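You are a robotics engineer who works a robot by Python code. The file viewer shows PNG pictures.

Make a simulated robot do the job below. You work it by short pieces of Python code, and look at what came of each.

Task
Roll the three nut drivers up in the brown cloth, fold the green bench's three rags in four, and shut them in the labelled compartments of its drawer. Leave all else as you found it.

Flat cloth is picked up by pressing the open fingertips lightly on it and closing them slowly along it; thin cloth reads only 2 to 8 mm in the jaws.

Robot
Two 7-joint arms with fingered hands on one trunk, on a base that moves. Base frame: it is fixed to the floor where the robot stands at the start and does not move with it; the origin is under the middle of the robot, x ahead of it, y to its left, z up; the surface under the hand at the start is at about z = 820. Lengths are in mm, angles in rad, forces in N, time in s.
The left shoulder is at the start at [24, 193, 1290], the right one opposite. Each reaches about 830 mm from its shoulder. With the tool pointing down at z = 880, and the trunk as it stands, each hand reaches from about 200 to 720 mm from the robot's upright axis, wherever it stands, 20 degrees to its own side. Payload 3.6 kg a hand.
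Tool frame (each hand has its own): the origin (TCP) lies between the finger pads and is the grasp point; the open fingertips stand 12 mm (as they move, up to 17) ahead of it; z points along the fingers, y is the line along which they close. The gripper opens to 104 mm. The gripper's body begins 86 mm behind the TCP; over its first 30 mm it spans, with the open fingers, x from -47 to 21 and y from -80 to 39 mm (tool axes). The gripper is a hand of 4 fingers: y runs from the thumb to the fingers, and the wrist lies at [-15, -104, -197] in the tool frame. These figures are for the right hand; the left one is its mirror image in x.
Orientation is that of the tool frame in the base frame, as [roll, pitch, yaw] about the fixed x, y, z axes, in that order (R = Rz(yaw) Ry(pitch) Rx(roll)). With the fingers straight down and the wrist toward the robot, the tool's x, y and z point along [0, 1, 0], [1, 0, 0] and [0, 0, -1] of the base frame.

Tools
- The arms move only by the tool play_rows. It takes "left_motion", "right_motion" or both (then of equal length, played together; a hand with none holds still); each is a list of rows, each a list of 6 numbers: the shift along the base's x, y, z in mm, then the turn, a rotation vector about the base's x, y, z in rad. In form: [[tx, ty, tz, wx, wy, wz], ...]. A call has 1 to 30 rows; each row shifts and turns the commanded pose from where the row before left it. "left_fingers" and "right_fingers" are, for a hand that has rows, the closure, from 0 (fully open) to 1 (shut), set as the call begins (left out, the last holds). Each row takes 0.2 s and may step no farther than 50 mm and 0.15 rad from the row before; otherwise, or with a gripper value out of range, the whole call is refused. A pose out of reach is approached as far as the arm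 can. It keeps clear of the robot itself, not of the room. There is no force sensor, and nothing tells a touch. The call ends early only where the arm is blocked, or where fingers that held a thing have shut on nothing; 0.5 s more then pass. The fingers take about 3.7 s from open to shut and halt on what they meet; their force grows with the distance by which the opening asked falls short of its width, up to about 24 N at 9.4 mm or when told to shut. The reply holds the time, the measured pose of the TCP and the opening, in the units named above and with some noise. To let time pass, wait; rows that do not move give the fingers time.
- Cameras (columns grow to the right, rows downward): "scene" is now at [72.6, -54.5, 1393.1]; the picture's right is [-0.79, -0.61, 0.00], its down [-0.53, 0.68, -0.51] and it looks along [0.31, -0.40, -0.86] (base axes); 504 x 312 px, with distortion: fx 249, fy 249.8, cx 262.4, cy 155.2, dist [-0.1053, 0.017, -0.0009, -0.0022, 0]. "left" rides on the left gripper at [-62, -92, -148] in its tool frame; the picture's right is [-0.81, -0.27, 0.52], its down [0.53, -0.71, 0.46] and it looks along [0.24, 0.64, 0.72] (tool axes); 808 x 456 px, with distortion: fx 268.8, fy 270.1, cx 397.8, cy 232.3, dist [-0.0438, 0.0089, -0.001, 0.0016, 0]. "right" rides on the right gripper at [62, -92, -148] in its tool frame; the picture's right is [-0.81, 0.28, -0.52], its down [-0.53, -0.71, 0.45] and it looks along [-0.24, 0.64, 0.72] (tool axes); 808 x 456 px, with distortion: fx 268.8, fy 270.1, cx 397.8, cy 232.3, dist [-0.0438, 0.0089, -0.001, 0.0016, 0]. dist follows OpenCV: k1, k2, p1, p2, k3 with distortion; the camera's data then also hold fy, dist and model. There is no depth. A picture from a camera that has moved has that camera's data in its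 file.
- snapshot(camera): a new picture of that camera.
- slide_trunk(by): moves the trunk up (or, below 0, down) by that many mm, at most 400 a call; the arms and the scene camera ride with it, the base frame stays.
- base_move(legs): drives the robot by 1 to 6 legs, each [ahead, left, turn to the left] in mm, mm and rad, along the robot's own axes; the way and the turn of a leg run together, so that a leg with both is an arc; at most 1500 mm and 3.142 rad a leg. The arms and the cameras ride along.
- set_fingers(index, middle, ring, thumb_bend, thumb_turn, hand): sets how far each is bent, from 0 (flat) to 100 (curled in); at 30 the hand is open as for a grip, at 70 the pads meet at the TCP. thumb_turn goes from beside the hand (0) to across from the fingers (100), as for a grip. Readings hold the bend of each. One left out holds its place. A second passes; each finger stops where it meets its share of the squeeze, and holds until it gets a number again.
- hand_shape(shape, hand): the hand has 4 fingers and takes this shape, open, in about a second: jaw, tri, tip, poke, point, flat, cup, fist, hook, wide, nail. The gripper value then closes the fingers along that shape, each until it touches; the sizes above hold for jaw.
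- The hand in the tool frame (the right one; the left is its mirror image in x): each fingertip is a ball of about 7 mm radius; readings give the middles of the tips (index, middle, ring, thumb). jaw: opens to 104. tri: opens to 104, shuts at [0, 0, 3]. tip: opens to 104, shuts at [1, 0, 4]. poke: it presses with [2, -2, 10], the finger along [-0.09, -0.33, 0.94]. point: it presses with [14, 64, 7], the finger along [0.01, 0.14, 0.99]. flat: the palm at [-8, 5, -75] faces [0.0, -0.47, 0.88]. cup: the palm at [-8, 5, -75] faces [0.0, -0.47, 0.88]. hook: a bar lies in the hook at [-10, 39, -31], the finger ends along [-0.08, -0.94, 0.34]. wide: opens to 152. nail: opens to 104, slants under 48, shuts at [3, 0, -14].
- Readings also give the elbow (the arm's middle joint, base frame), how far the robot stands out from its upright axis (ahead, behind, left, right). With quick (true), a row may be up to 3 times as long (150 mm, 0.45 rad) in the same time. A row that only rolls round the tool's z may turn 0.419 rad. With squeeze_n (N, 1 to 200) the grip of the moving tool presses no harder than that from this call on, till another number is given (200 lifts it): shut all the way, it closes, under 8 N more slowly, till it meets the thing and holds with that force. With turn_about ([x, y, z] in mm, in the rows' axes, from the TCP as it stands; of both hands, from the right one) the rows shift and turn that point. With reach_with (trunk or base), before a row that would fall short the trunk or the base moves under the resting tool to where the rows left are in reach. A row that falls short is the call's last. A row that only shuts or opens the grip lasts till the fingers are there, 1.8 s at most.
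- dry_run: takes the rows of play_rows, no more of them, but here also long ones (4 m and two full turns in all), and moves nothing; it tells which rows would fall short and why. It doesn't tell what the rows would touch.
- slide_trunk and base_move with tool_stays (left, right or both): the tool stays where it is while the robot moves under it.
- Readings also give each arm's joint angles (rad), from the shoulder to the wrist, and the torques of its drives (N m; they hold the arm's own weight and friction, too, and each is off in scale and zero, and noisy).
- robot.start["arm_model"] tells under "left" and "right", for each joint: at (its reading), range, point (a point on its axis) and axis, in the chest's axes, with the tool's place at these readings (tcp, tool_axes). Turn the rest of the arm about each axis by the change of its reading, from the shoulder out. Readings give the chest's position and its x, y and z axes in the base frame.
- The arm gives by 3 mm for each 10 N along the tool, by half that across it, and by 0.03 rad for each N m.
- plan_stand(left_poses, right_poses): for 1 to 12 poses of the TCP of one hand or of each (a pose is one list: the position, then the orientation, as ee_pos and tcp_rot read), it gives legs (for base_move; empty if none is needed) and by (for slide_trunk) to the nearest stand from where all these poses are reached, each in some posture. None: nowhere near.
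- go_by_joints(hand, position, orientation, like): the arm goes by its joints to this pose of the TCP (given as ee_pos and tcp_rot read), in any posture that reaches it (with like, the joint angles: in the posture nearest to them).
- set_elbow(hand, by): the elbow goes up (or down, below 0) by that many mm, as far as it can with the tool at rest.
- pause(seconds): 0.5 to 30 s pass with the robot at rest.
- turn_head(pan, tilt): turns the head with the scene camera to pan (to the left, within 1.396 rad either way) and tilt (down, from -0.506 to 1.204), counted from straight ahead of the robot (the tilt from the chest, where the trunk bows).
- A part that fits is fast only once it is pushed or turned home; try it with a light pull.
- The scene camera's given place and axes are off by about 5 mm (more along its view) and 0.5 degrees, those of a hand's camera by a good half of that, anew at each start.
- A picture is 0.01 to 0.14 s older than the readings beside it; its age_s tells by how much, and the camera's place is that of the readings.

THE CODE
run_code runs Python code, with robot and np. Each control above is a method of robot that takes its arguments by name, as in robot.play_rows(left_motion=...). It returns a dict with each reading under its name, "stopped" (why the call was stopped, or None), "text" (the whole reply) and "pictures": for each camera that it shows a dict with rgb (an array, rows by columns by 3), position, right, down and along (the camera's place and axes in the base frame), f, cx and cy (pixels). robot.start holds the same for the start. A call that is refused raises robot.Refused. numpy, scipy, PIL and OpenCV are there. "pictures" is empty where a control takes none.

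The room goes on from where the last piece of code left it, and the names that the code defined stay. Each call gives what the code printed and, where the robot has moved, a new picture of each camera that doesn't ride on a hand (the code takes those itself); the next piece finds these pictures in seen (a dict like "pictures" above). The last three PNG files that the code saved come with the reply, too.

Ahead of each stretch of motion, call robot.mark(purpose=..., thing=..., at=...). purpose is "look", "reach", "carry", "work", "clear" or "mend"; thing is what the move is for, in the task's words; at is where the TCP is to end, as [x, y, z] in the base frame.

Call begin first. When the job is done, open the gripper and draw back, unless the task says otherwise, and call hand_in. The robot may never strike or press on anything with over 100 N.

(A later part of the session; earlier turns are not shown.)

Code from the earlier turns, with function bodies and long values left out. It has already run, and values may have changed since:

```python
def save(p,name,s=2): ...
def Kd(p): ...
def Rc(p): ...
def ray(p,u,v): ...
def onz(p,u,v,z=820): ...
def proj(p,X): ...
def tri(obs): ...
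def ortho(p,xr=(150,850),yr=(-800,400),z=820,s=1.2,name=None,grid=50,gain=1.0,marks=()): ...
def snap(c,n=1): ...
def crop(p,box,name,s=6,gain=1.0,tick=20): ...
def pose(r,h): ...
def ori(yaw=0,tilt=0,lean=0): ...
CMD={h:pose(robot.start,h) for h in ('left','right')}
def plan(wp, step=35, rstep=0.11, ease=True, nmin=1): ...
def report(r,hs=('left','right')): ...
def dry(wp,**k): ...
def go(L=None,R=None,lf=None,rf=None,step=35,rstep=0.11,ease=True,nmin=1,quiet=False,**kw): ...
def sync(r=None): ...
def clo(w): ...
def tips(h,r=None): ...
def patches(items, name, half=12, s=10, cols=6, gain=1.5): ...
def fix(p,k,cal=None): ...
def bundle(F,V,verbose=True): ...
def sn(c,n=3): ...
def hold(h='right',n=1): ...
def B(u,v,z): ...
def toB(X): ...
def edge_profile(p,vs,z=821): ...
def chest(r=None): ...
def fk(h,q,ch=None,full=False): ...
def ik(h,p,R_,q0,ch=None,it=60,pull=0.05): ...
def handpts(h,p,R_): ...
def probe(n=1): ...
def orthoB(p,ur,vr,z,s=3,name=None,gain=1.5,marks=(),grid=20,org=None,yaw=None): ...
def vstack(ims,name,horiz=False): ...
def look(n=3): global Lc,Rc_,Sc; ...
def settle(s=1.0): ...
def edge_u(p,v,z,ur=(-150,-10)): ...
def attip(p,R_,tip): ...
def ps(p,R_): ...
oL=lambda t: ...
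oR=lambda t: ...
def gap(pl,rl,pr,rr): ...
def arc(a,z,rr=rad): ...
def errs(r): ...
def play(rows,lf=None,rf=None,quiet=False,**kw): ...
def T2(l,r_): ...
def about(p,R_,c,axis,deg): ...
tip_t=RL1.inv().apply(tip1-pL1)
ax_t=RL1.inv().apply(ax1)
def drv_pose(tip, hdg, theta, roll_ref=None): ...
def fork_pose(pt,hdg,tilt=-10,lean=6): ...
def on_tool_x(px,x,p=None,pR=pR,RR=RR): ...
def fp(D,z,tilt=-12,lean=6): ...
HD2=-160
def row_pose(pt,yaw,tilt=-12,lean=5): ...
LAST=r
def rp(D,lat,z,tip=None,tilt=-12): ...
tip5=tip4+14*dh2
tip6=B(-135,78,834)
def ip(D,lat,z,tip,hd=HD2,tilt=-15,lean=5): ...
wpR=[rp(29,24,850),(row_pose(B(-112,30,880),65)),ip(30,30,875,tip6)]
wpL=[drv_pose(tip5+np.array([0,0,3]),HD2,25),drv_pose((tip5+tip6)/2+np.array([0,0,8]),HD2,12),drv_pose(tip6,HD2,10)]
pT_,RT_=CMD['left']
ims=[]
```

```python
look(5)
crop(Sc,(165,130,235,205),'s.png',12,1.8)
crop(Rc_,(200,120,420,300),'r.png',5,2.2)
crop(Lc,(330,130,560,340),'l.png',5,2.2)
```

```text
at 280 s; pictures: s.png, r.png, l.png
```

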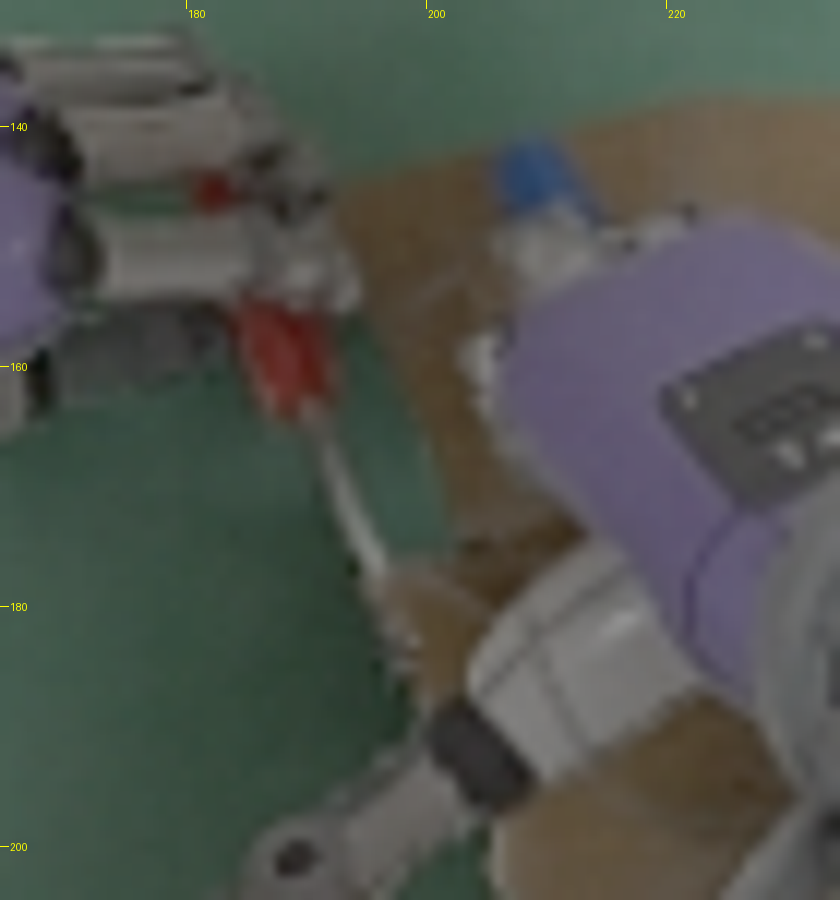

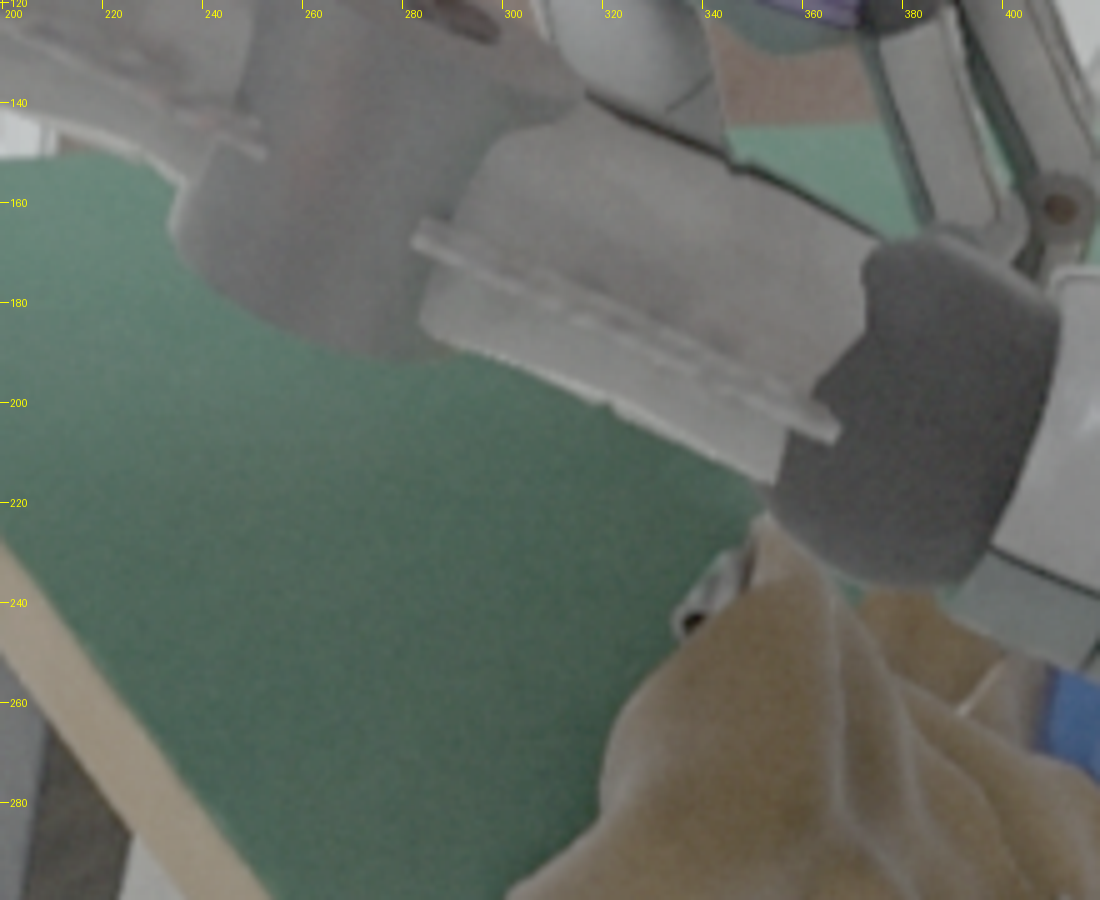

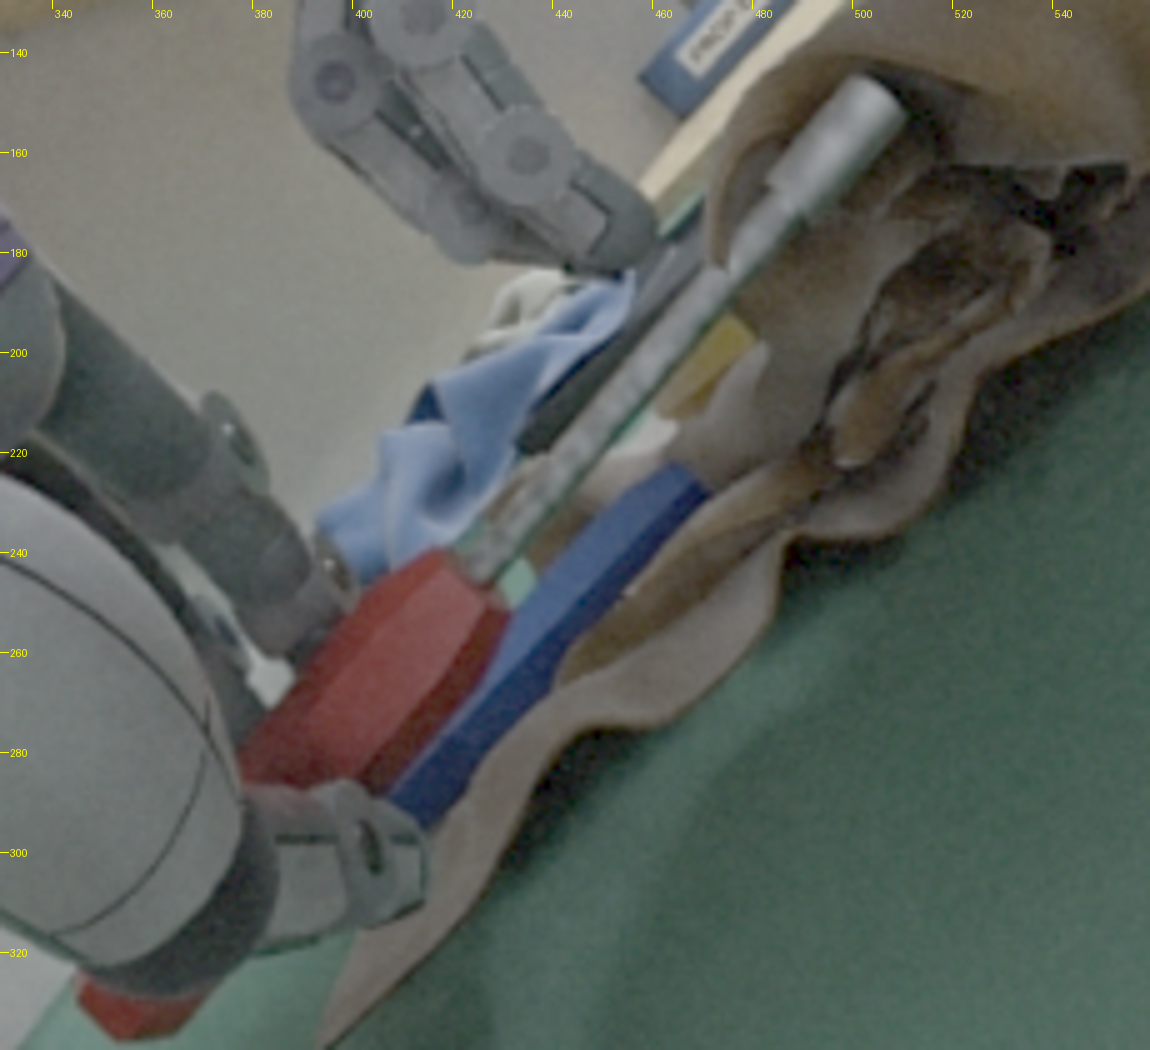

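```python
t_=tri([(Lc,506,148),(Rc_,338,244)]); j_=tri([(Lc,424,246),(Sc,190.3,163.5)]); s_=tri([(Lc,474,183),(Rc_,352,224)])
print(toB(t_[0]),t_[1],toB(j_[0]),j_[1],toB(s_[0]),s_[1],np.linalg.norm(t_[0]-j_[0]))
pL1,RL1=CMD['left']; tip1=t_[0]; ax1=(t_[0]-j_[0]); ax1/=np.linalg.norm(ax1)
tip_t=RL1.inv().apply(tip1-pL1); ax_t=RL1.inv().apply(ax1); print(tip_t,ax_t,np.degrees(np.arctan2(ax1[1],ax1[0])),-np.degrees(np.arcsin(ax1[2])))
Y=tri([(Sc,243.5,163),(Rc_,447,328)]); print('yellow junction',toB(Y[0]),Y[1])
a=orthoB(Rc_,(-200,20),(-90,130),842,4,'o.png',2.0,marks=[t_[0],s_[0]])
```

```text
[-139.67424643   89.14951545  864.9103407 ] [0.3, 0.3] [-68.88741952 116.02366197 859.12614173] [0.5, 0.5] [-115.3198026    99.82274328  864.85075368] [0.3, 0.3] 75.9371554162658
[-106.52547238   20.59638672  -26.4250833 ] [-0.95262334  0.18053813 -0.24477489] -166.51078535426092 -4.368500512413384
yellow junction [-41.28769907 -16.92068574 799.44225643] [0.3, 0.3]
at 280 s; pictures: o.png
```

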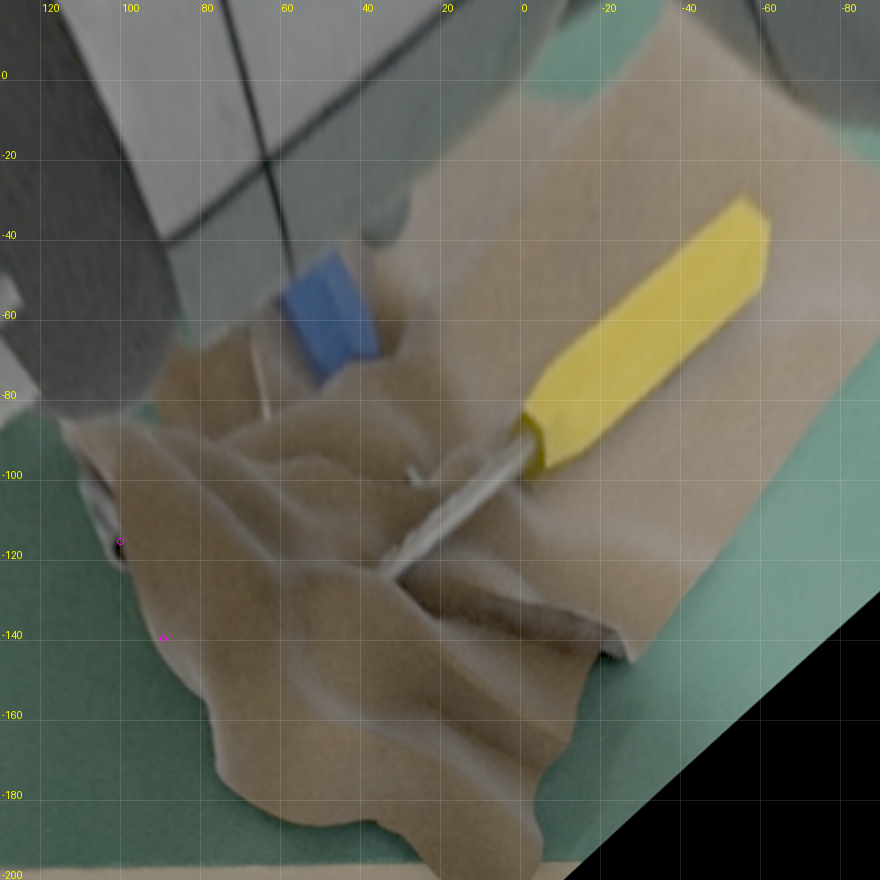

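```python
HD3=-170; dh3=np.array([np.cos(np.radians(HD3)),np.sin(np.radians(HD3)),0]); nr3=np.array([-dh3[1],dh3[0],0])
tip7=B(-137,99,830)
lt=np.array(LAST['left_fingertips'])
for th in (10,14,18,35,45):
    p,R_=drv_pose(tip7,HD3,th); print(th,toB(p).round(),[toB(x).round() for x in p+R_.apply(lt)][3],'cam',toB(p+R_.apply([-62,-92,-148])).round())
def ip2(D,lat,z,tip=tip7,tilt=-14,lean=5,yaw=0):
    q=tip-D*dh3+lat*nr3; q[2]=z; R_=ori(yaw,tilt,lean); return q-R_.apply([6,37,3.8]),R_
tip8=tip7+15*dh3; tip8[2]=826
print([toB(x).round() for x in ip2(25,17,830)[0]+ip2(25,17,830)[1].apply(np.array(LAST['right_fingertips']))])
dry({'left':[drv_pose(tip7,HD3,14),drv_pose(tip8,HD3,30),drv_pose(tip8,HD3,45)],'right':[ip2(25,17,860),ip2(25,17,830),ip2(25,17,815)]})
for th in (30,38,45): print(gap(*drv_pose(tip8,HD3,th),*ip2(25,17,830)))
```

```text
10 [-32. 133. 850.] [-31. 142. 838.] cam [-159.  267.  859.]
14 [-34. 132. 857.] [-32. 142. 846.] cam [-161.  266.  860.]
18 [-36. 131. 865.] [-33. 141. 854.] cam [-163.  265.  862.]
35 [-50. 127. 894.] [-45. 138. 886.] cam [-173.  262.  868.]
45 [-62. 123. 909.] [-55. 134. 902.] cam [-180.  260.  870.]
[array([-108.,   91.,  830.]), array([-104.,   77.,  833.]), array([-105.,   57.,  831.]), array([-221.,  169.,  908.])]
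dry 10 every row is in reach
left fingertips at the last pose, as now bent (base frame): [[422.0, 103.0, 901.0], [431.0, 106.0, 918.0], [436.0, 112.0, 932.0], [436.0, 125.0, 898.0]]
right fingertips at the last pose, as now bent (base frame): [[392.0, 91.0, 815.0], [395.0, 77.0, 818.0], [392.0, 57.0, 816.0], [289.0, 183.0, 892.0]]
(np.float64(59.0), np.float64(194.0))
(np.float64(47.0), np.float64(189.0))
(np.float64(38.0), np.float64(186.0))
at 280 s; pictures: scene
```

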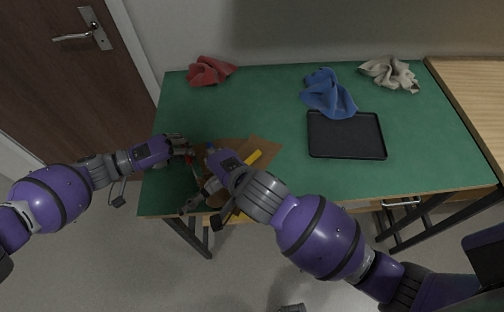

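```python
robot.mark(purpose='mend',thing='brown cloth (pin it beside the red shaft)',at=[float(x) for x in ip2(23,16,815)[0]])
r=go(L=[drv_pose(tip7+np.array([0,0,14]),HD3,7),drv_pose(tip7+np.array([0,0,4]),HD3,10),drv_pose(tip7,HD3,11)],R=[ip2(23,19,872),ip2(23,16,852),ip2(23,16,828)],step=8,rstep=0.08)
r=go(R=[ip2(23,16,816)],step=4)
print(r['right_bend'],[toB(t).round(1) for t in tips('right')[:3]]); report(r,('left',))
look(3)
crop(Lc,(400,110,600,290),'l.png',7,2.2)
```

```text
left pos [471.9 122.8 850.9] err [-0.4 -0.2 -0.8] rerr [-0.2 -0.1  0.2] w 6.7 bend [66.0, 68.0, 70.0, 65.0, 100.0] elbow [181.0, 363.0, 1095.0]
right pos [354.4  85.  825.8] err [1.1 0.1 3.6] rerr [-0.1 -0.6  0.2] w 144.5 bend [46.0, 46.0, 47.0, 2.0, 5.0] elbow [43.0, -187.0, 977.9]
["left joints allow a turn about the tool's z of: [3.316, -1.396]", "right joints allow a turn about the tool's z of: [0.0, -1.745]"]
right pos [354.5  85.4 822.3] err [ 1.2  0.5 12.1] rerr [-0.5 -2.2 -0.2] w 145.0 bend [46.0, 46.0, 46.0, 2.0, 5.0] elbow [40.0, -185.0, 978.0]
["right joints allow a turn about the tool's z of: [0.0, -1.745]"]
[46.0, 46.0, 46.0, 2.0, 5.0] [array([-108. ,   91. ,  830.4]), array([-105.2,   77.7,  833. ]), array([-104.1,   58.5,  831.7])]
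left pos [471.4 122.3 851.4] err [-0.9 -0.7 -0.3] rerr [-0.1 -0.4 -0.3] w 6.7 bend [66.0, 68.0, 70.0, 65.0, 100.0] elbow [182.0, 362.0, 1095.0]
["right joints allow a turn about the tool's z of: [0.0, -1.745]"]
at 285 s; pictures: scene, l.png
```

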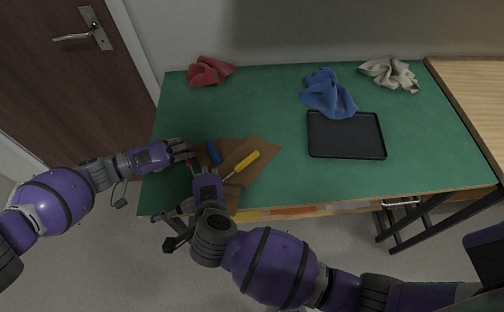

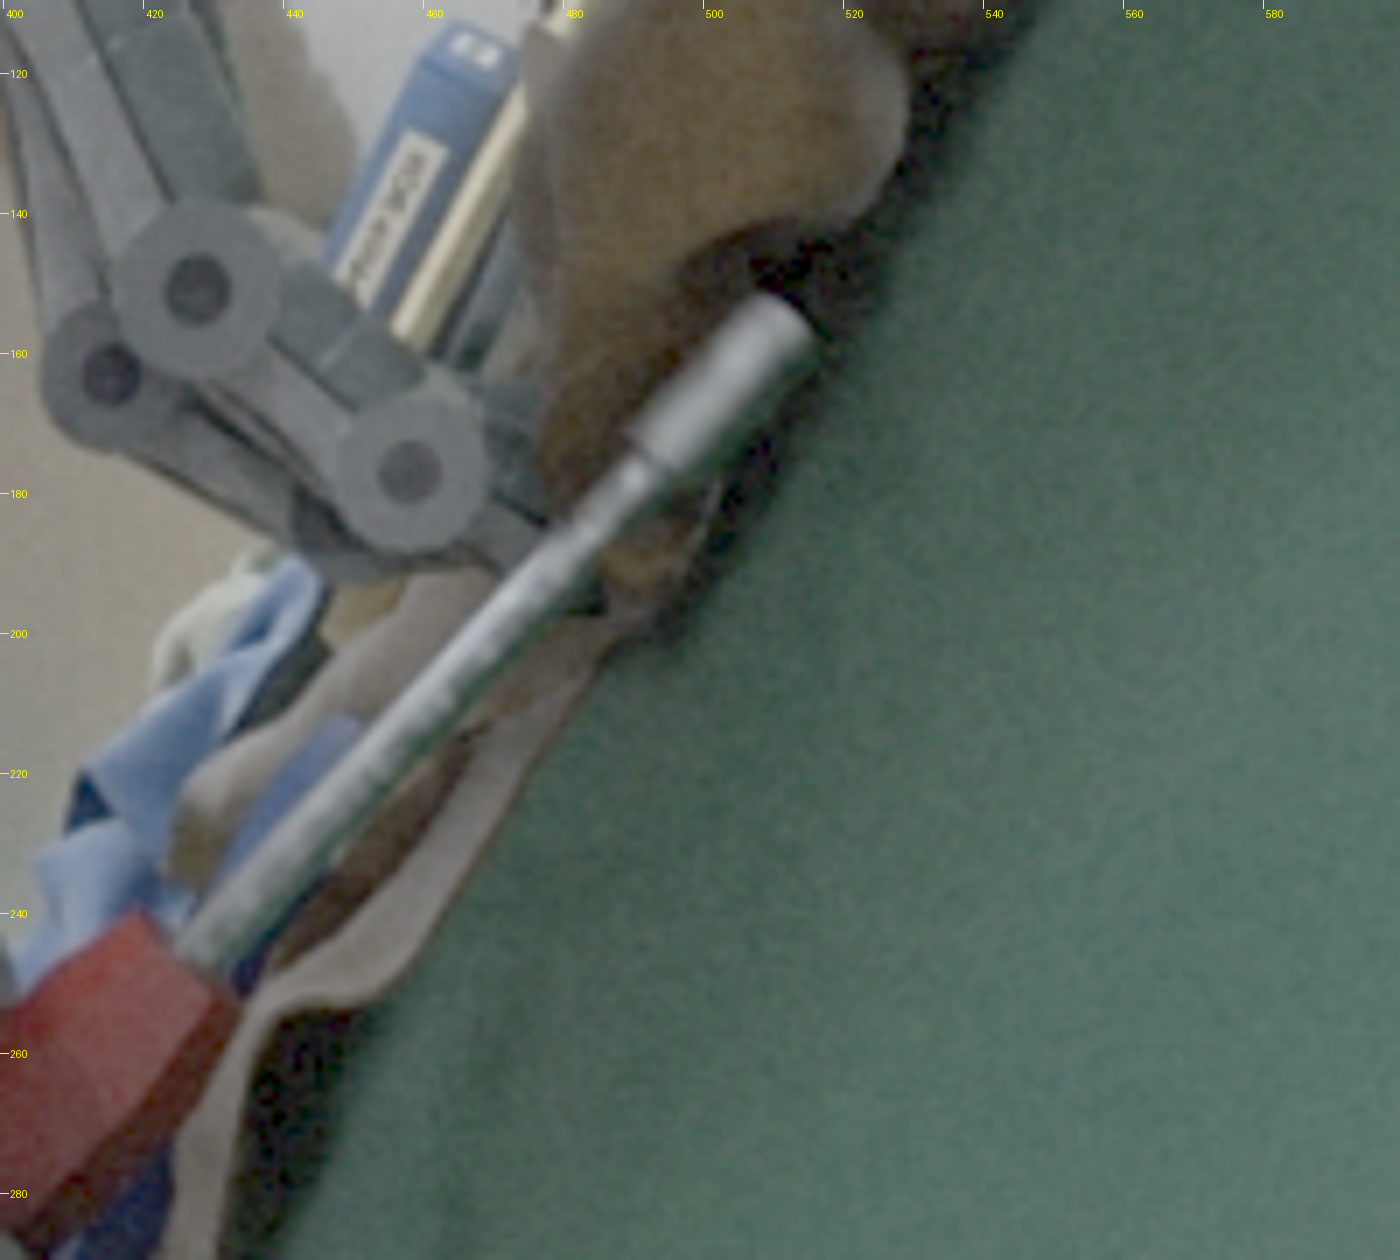

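```python
print(LAST['right_fingertips'])
robot.mark(purpose='mend',thing='red nut driver (lever out of the pinned cloth)',at=[float(x) for x in drv_pose(tip8,HD3,32)[0]])
r=go(R=[ip2(23,16,811)],step=3)
r=go(L=[drv_pose(tip8+np.array([0,0,2]),HD3,17),drv_pose(tip8,HD3,25),drv_pose(tip8,HD3,32)],step=5,rstep=0.04)
report(r,('right',)); print(r['right_fingertips'])
look(3)
crop(Lc,(400,110,600,290),'l.png',7,2.2)
```

```text
[[5.8, 38.6, 3.2], [-7.5, 40.4, 0.0], [-26.7, 38.7, -0.6], [107.2, -43.2, -87.9]]
right pos [355.   85.9 821.4] err [ 1.7  1.  16.2] rerr [-0.5 -2.9 -0.3] w 145.0 bend [46.0, 46.0, 46.0, 2.0, 5.0] elbow [39.0, -185.0, 978.0]
["right joints allow a turn about the tool's z of: [0.0, -1.745]"]
left pos [443.4 116.9 886.1] err [ 0.7 -0.8  0.6] rerr [-0.2 -0.3 -0.2] w 6.2 bend [66.0, 68.0, 70.0, 65.0, 100.0] elbow [137.0, 405.0, 1101.0]
["left joints allow a turn about the tool's z of: [2.618, -1.222]"]
right pos [354.9  86.4 822.6] err [ 1.6  1.5 17.4] rerr [ 0.2 -3.1 -0.3] w 144.2 bend [47.0, 46.0, 46.0, 2.0, 5.0] elbow [39.0, -186.0, 978.0]
["left joints allow a turn about the tool's z of: [2.618, -1.222]"]
[[6.1, 37.1, 2.9], [-7.5, 40.4, 0.0], [-27.6, 38.9, -0.1], [107.2, -43.2, -87.9]]
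at 289 s; pictures: scene, l.png
```

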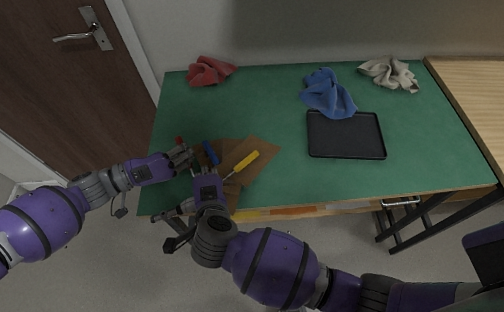

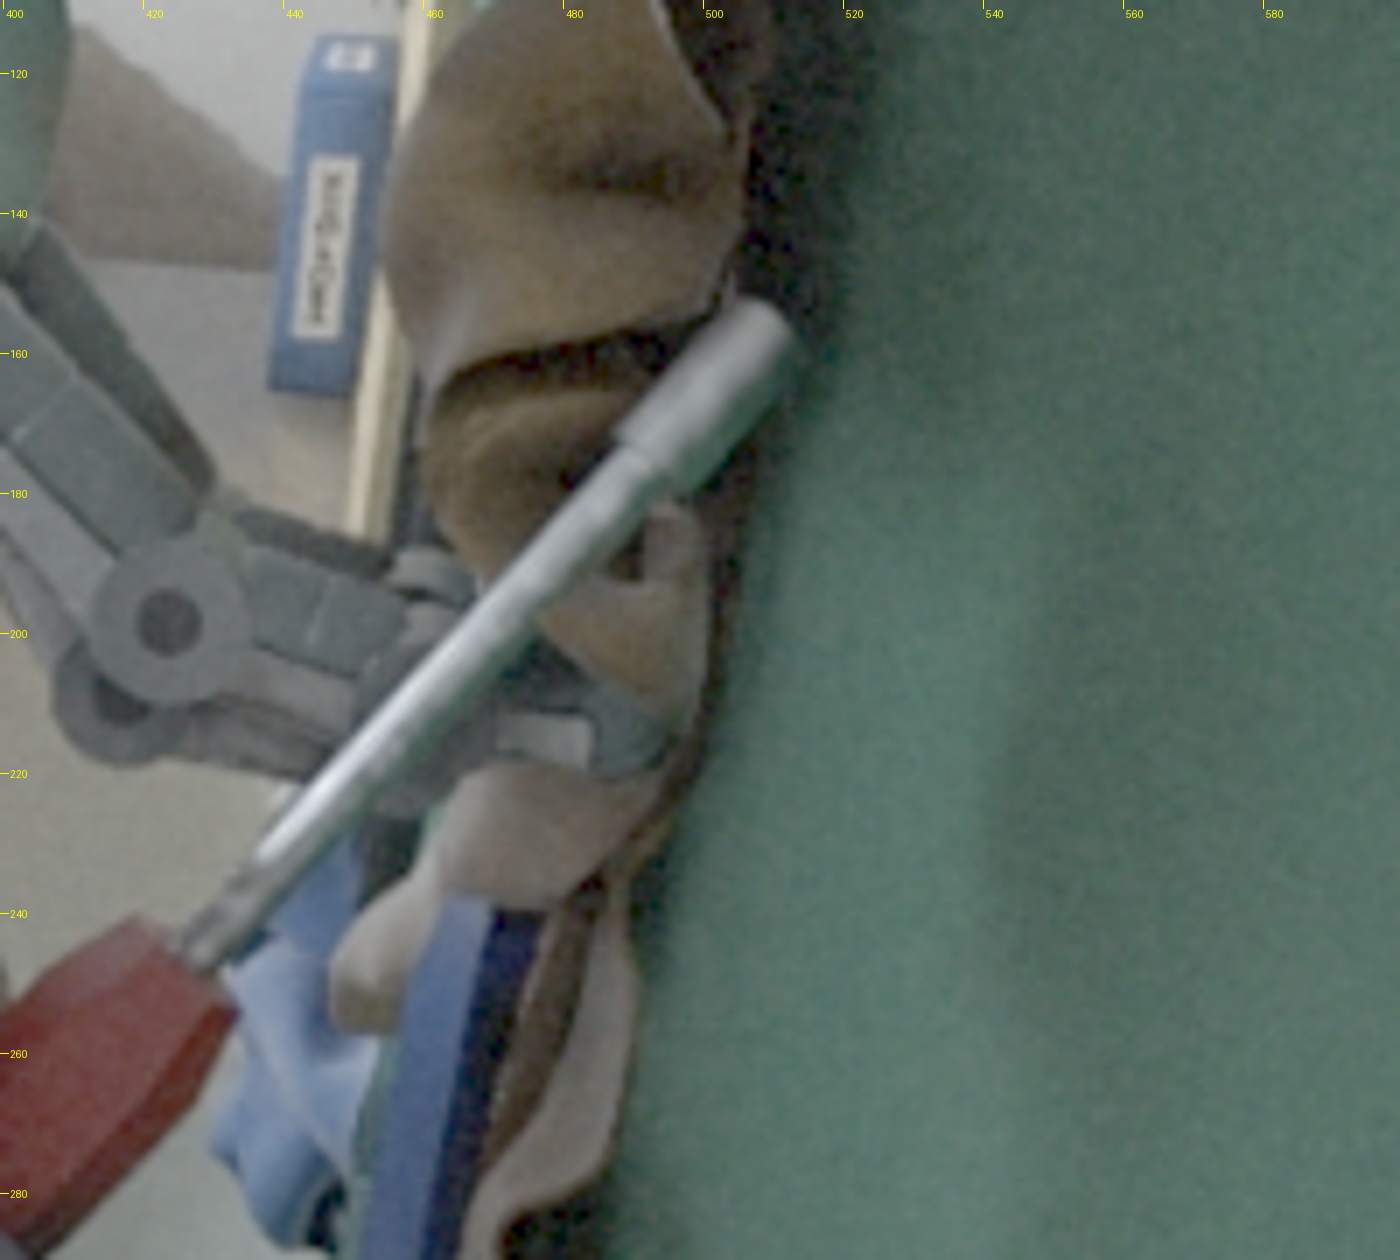

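```python
r=go(L=[drv_pose(tip8,HD3,38),drv_pose(tip8,HD3,43)],step=4,rstep=0.035)
report(r,('right',)); print(r['right_fingertips'])
look(3)
crop(Lc,(400,110,600,290),'l.png',7,2.2)
```

```text
left pos [429.8 114.6 903.5] err [-0.  -0.9  1.1] rerr [-0.1 -0.1  0.1] w 5.9 bend [65.0, 68.0, 70.0, 65.0, 100.0] elbow [115.0, 416.0, 1101.0]
["left joints allow a turn about the tool's z of: [1.222, -1.222]"]
right pos [354.3  86.7 822.9] err [ 1.   1.8 17.7] rerr [ 0.3 -3.1 -0.1] w 143.4 bend [48.0, 46.0, 46.0, 2.0, 5.0] elbow [38.0, -186.0, 978.0]
["left joints allow a turn about the tool's z of: [1.222, -1.222]"]
[[5.6, 36.8, 2.8], [-7.5, 40.4, 0.0], [-27.6, 38.9, -0.1], [107.2, -43.2, -87.9]]
at 291 s; pictures: scene, l.png
```

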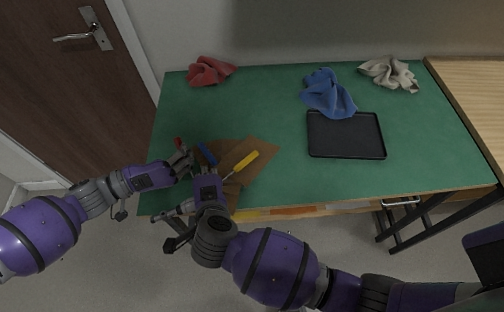

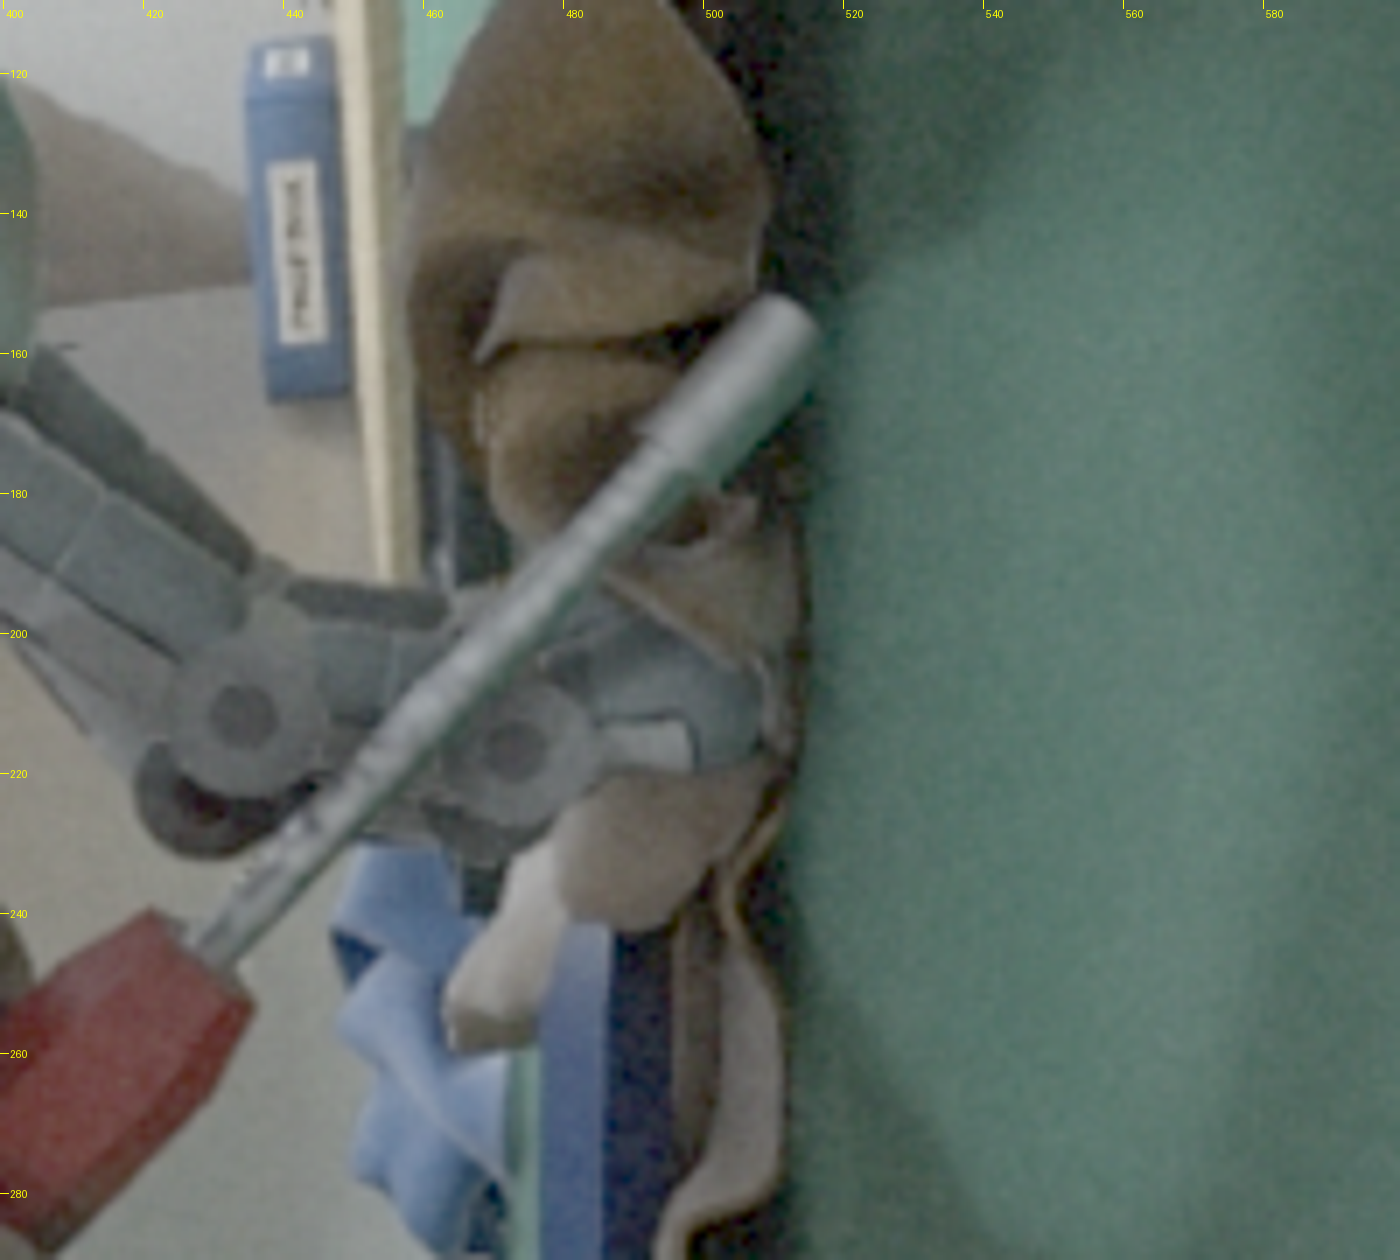

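```python
def hand_spheres(h,p,R_,ftips):
    s=-1 if h=='left' else 1
    S=[]
    ft=np.array(ftips,float)
    for i,x in enumerate((6,-11,-28)):
        t=ft[i].copy(); mcp=np.array([s*(x+(2 if i==0 else -2 if i==2 else 0)),27+(5 if i==1 else 0),-80.])
        # two-link guess for the PIP
        d=t-mcp; L=np.linalg.norm(d); a,b=46,max(L-45.9,40) if L>86 else 41
        ca=np.clip((a*a+L*L-b*b)/(2*a*L),-1,1); u=d/L; n=np.array([0,u[2],-u[1]]); n/=np.linalg.norm(n)
        pip=mcp+a*(ca*u+np.sqrt(1-ca*ca)*n); dip=(pip+t)/2+4*n
        for q,r_ in ((t,7),(dip,9),(pip,10),((pip+mcp)/2,9),(mcp,11)): S.append((q,r_))
    for x in (6,-12,-32):
        for f in (0,.25,.5,.75):
            S.append((np.array([s*x,24,-92.])*(1-f)+np.array([s*(x*.5-8),-85,-180.])*f,16+10*f))
    S.append((np.array([s*-15,-104,-197.]),45)); S.append((np.array([s*62,-92,-148.]),22))
    tb=np.array([s*-2,-45,-105.]); t=ft[3]
    for f,r_ in ((0.15,22),(0.4,20),(0.6,12),(0.8,10),(1,8)): S.append((tb*(1-f)+t*f,r_))
    P=np.array([q for q,_ in S]); return p+R_.apply(P),np.array([r_ for _,r_ in S])
def gap2(pl,rl,pr,rr,fl=None,fr=None):
    A,ra=hand_spheres('left',pl,rl,LAST['left_fingertips'] if fl is None else fl); Bq,rb=hand_spheres('right',pr,rr,LAST['right_fingertips'] if fr is None else fr)
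    D=np.linalg.norm(A[:,None]-Bq[None],axis=2)-ra[:,None]-rb[None]
    i,j=np.unravel_index(D.argmin(),D.shape); return round(D.min(),1),int(i),int(j)
for th in (43,50,55,60): print(th,gap2(*drv_pose(tip8,HD3,th),*pose(LAST,'right')),gap2(*drv_pose(tip8,HD3+10,th),*pose(LAST,'right')))
crop(Sc,(150,120,250,230),'s.png',9,1.6)
```

```text
43 (np.float64(22.8), 2, 3) (np.float64(24.3), 3, 15)
50 (np.float64(16.3), 2, 15) (np.float64(17.9), 17, 33)
55 (np.float64(10.2), 2, 15) (np.float64(11.7), 16, 32)
60 (np.float64(4.9), 2, 15) (np.float64(3.7), 15, 30)
at 291 s; pictures: s.png
```

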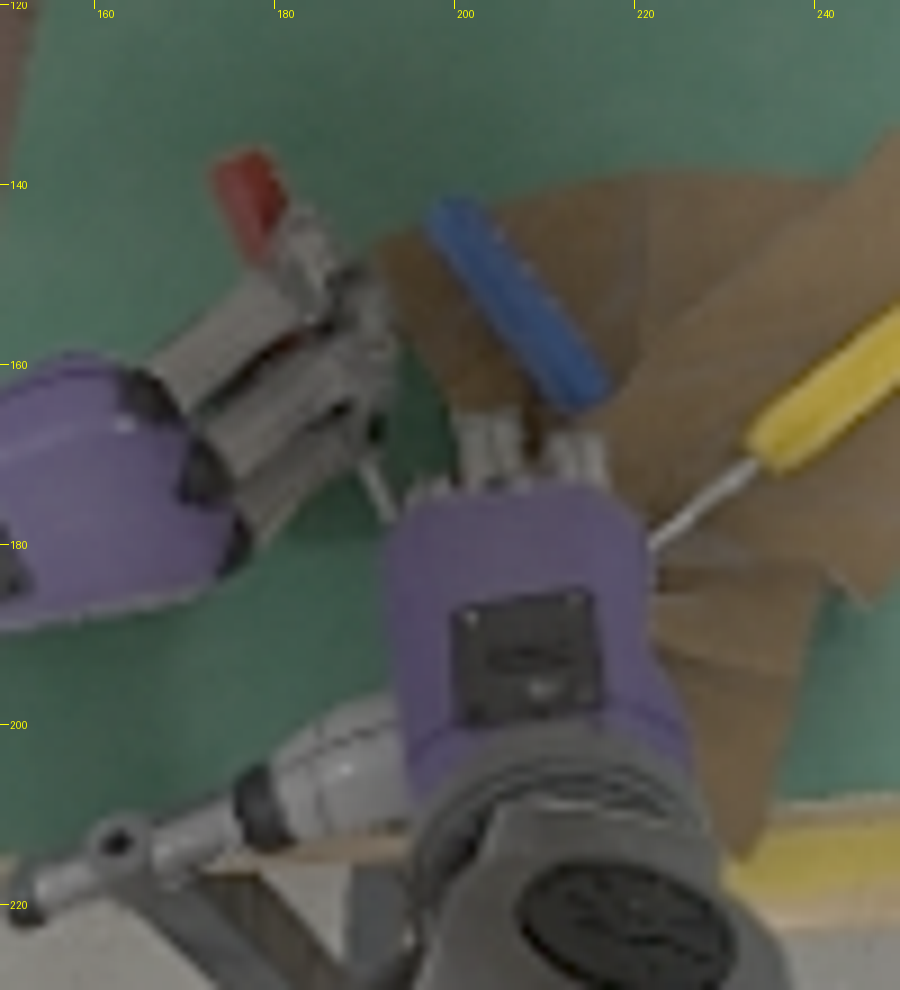

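```python
tip9=tip8+5*dh3; tip9[2]=827
r=go(L=[drv_pose(tip9,HD3,47),drv_pose(tip9,HD3,53)],step=4,rstep=0.035)
report(r,('right',)); print(r['right_fingertips'])
look(3)
crop(Lc,(400,110,600,290),'l.png',7,2.2)
```

```text
left pos [411.  112.8 916.4] err [ 0.4  0.7 -0. ] rerr [ 0.2 -0.2 -0.1] w 5.6 bend [66.0, 67.0, 69.0, 65.0, 100.0] elbow [93.0, 425.0, 1100.0]
["left joints allow a turn about the tool's z of: [1.047, -1.396]"]
right pos [354.2  86.5 821.3] err [ 0.9  1.6 16.1] rerr [-0.4 -2.9 -0.2] w 143.4 bend [48.0, 46.0, 45.0, 2.0, 5.0] elbow [39.0, -185.0, 978.0]
["left joints allow a turn about the tool's z of: [1.047, -1.396]"]
[[5.6, 36.8, 2.8], [-7.5, 40.4, 0.0], [-27.3, 40.2, -0.8], [106.7, -43.6, -88.9]]
at 294 s; pictures: scene, l.png
```

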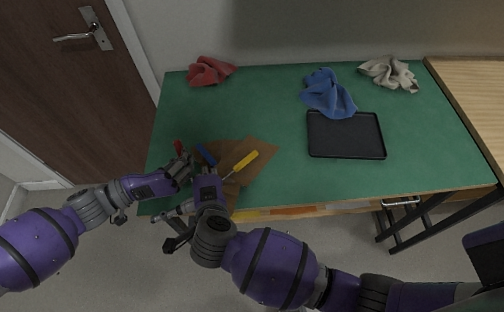

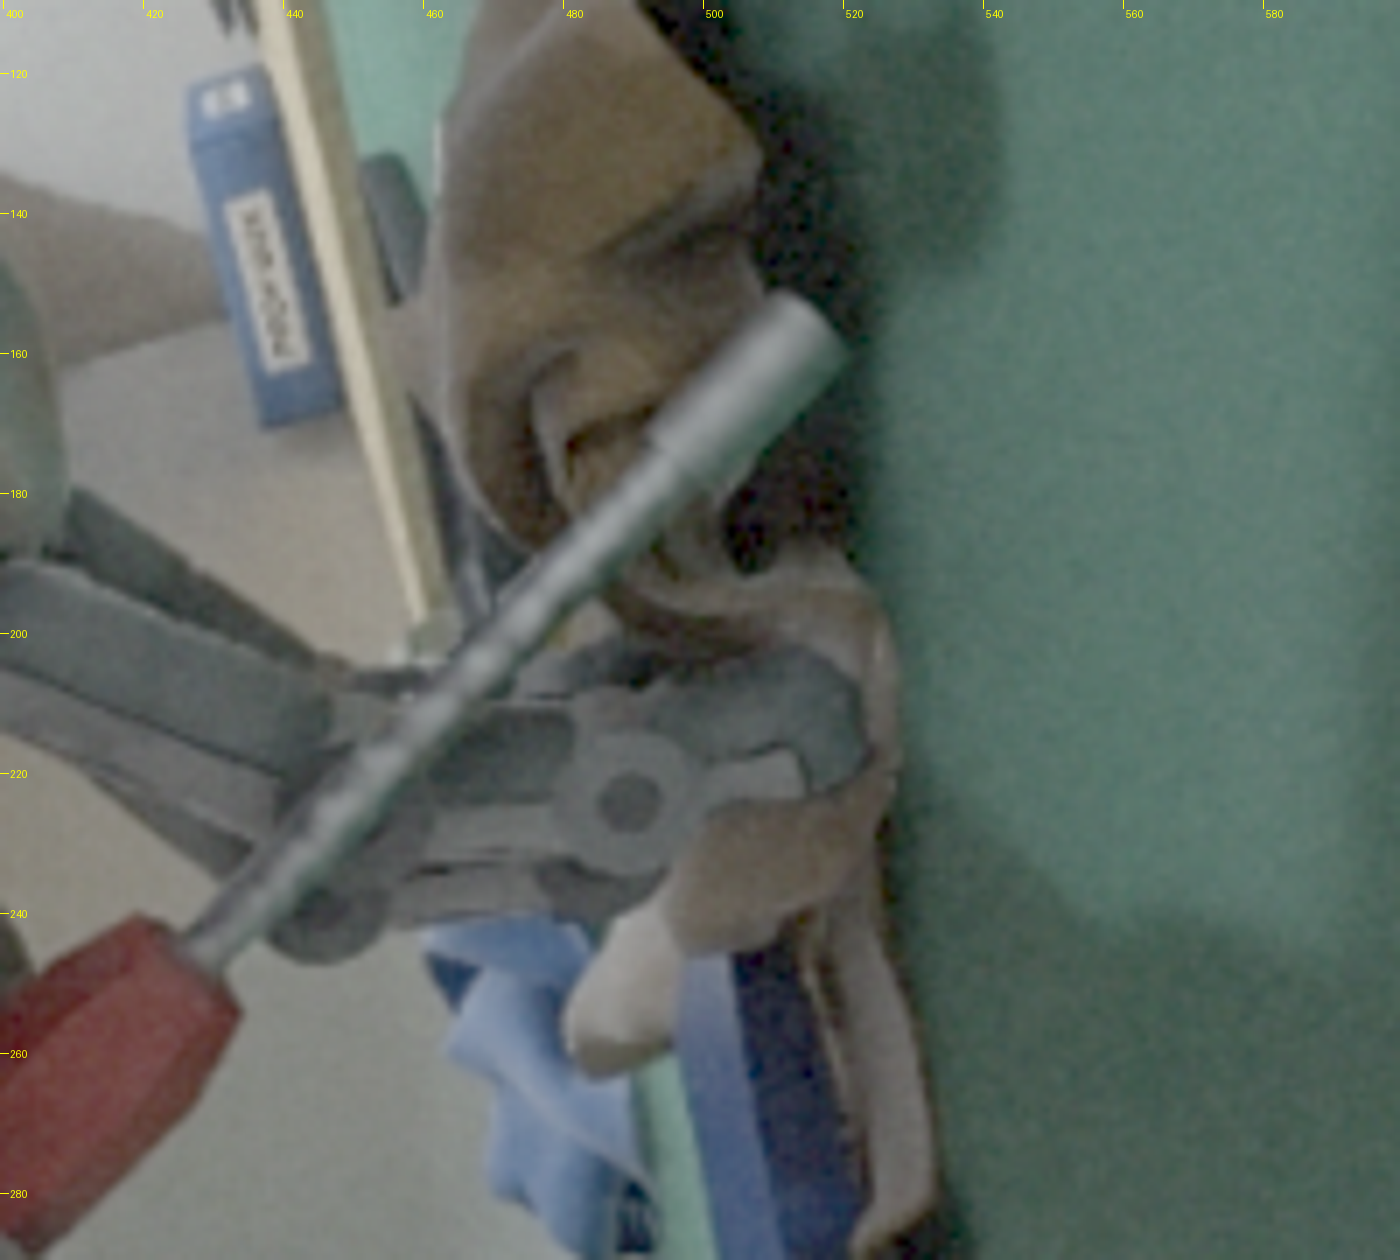

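```python
tip10=tip9-18*nr3+np.array([0,0,5])
r=go(L=[drv_pose(tip10,HD3,50)],step=5,rstep=0.035)
report(r,('right',))
look(3)
crop(Lc,(400,110,600,290),'l.png',7,2.2)
crop(Rc_,(260,190,480,340),'r.png',6,2.2)
```

```text
left pos [411.8 130.1 917.4] err [-0.2 -0.5 -0.4] rerr [-0.1 -0.3 -0.1] w 5.6 bend [66.0, 68.0, 70.0, 66.0, 100.0] elbow [93.0, 431.0, 1107.0]
["left joints allow a turn about the tool's z of: [1.047, -2.269]"]
right pos [354.2  86.6 821.3] err [ 0.9  1.7 16.1] rerr [-0.4 -2.9 -0.2] w 143.4 bend [48.0, 46.0, 45.0, 2.0, 5.0] elbow [39.0, -185.0, 979.0]
["left joints allow a turn about the tool's z of: [1.047, -2.269]"]
at 295 s; pictures: scene, l.png, r.png
```

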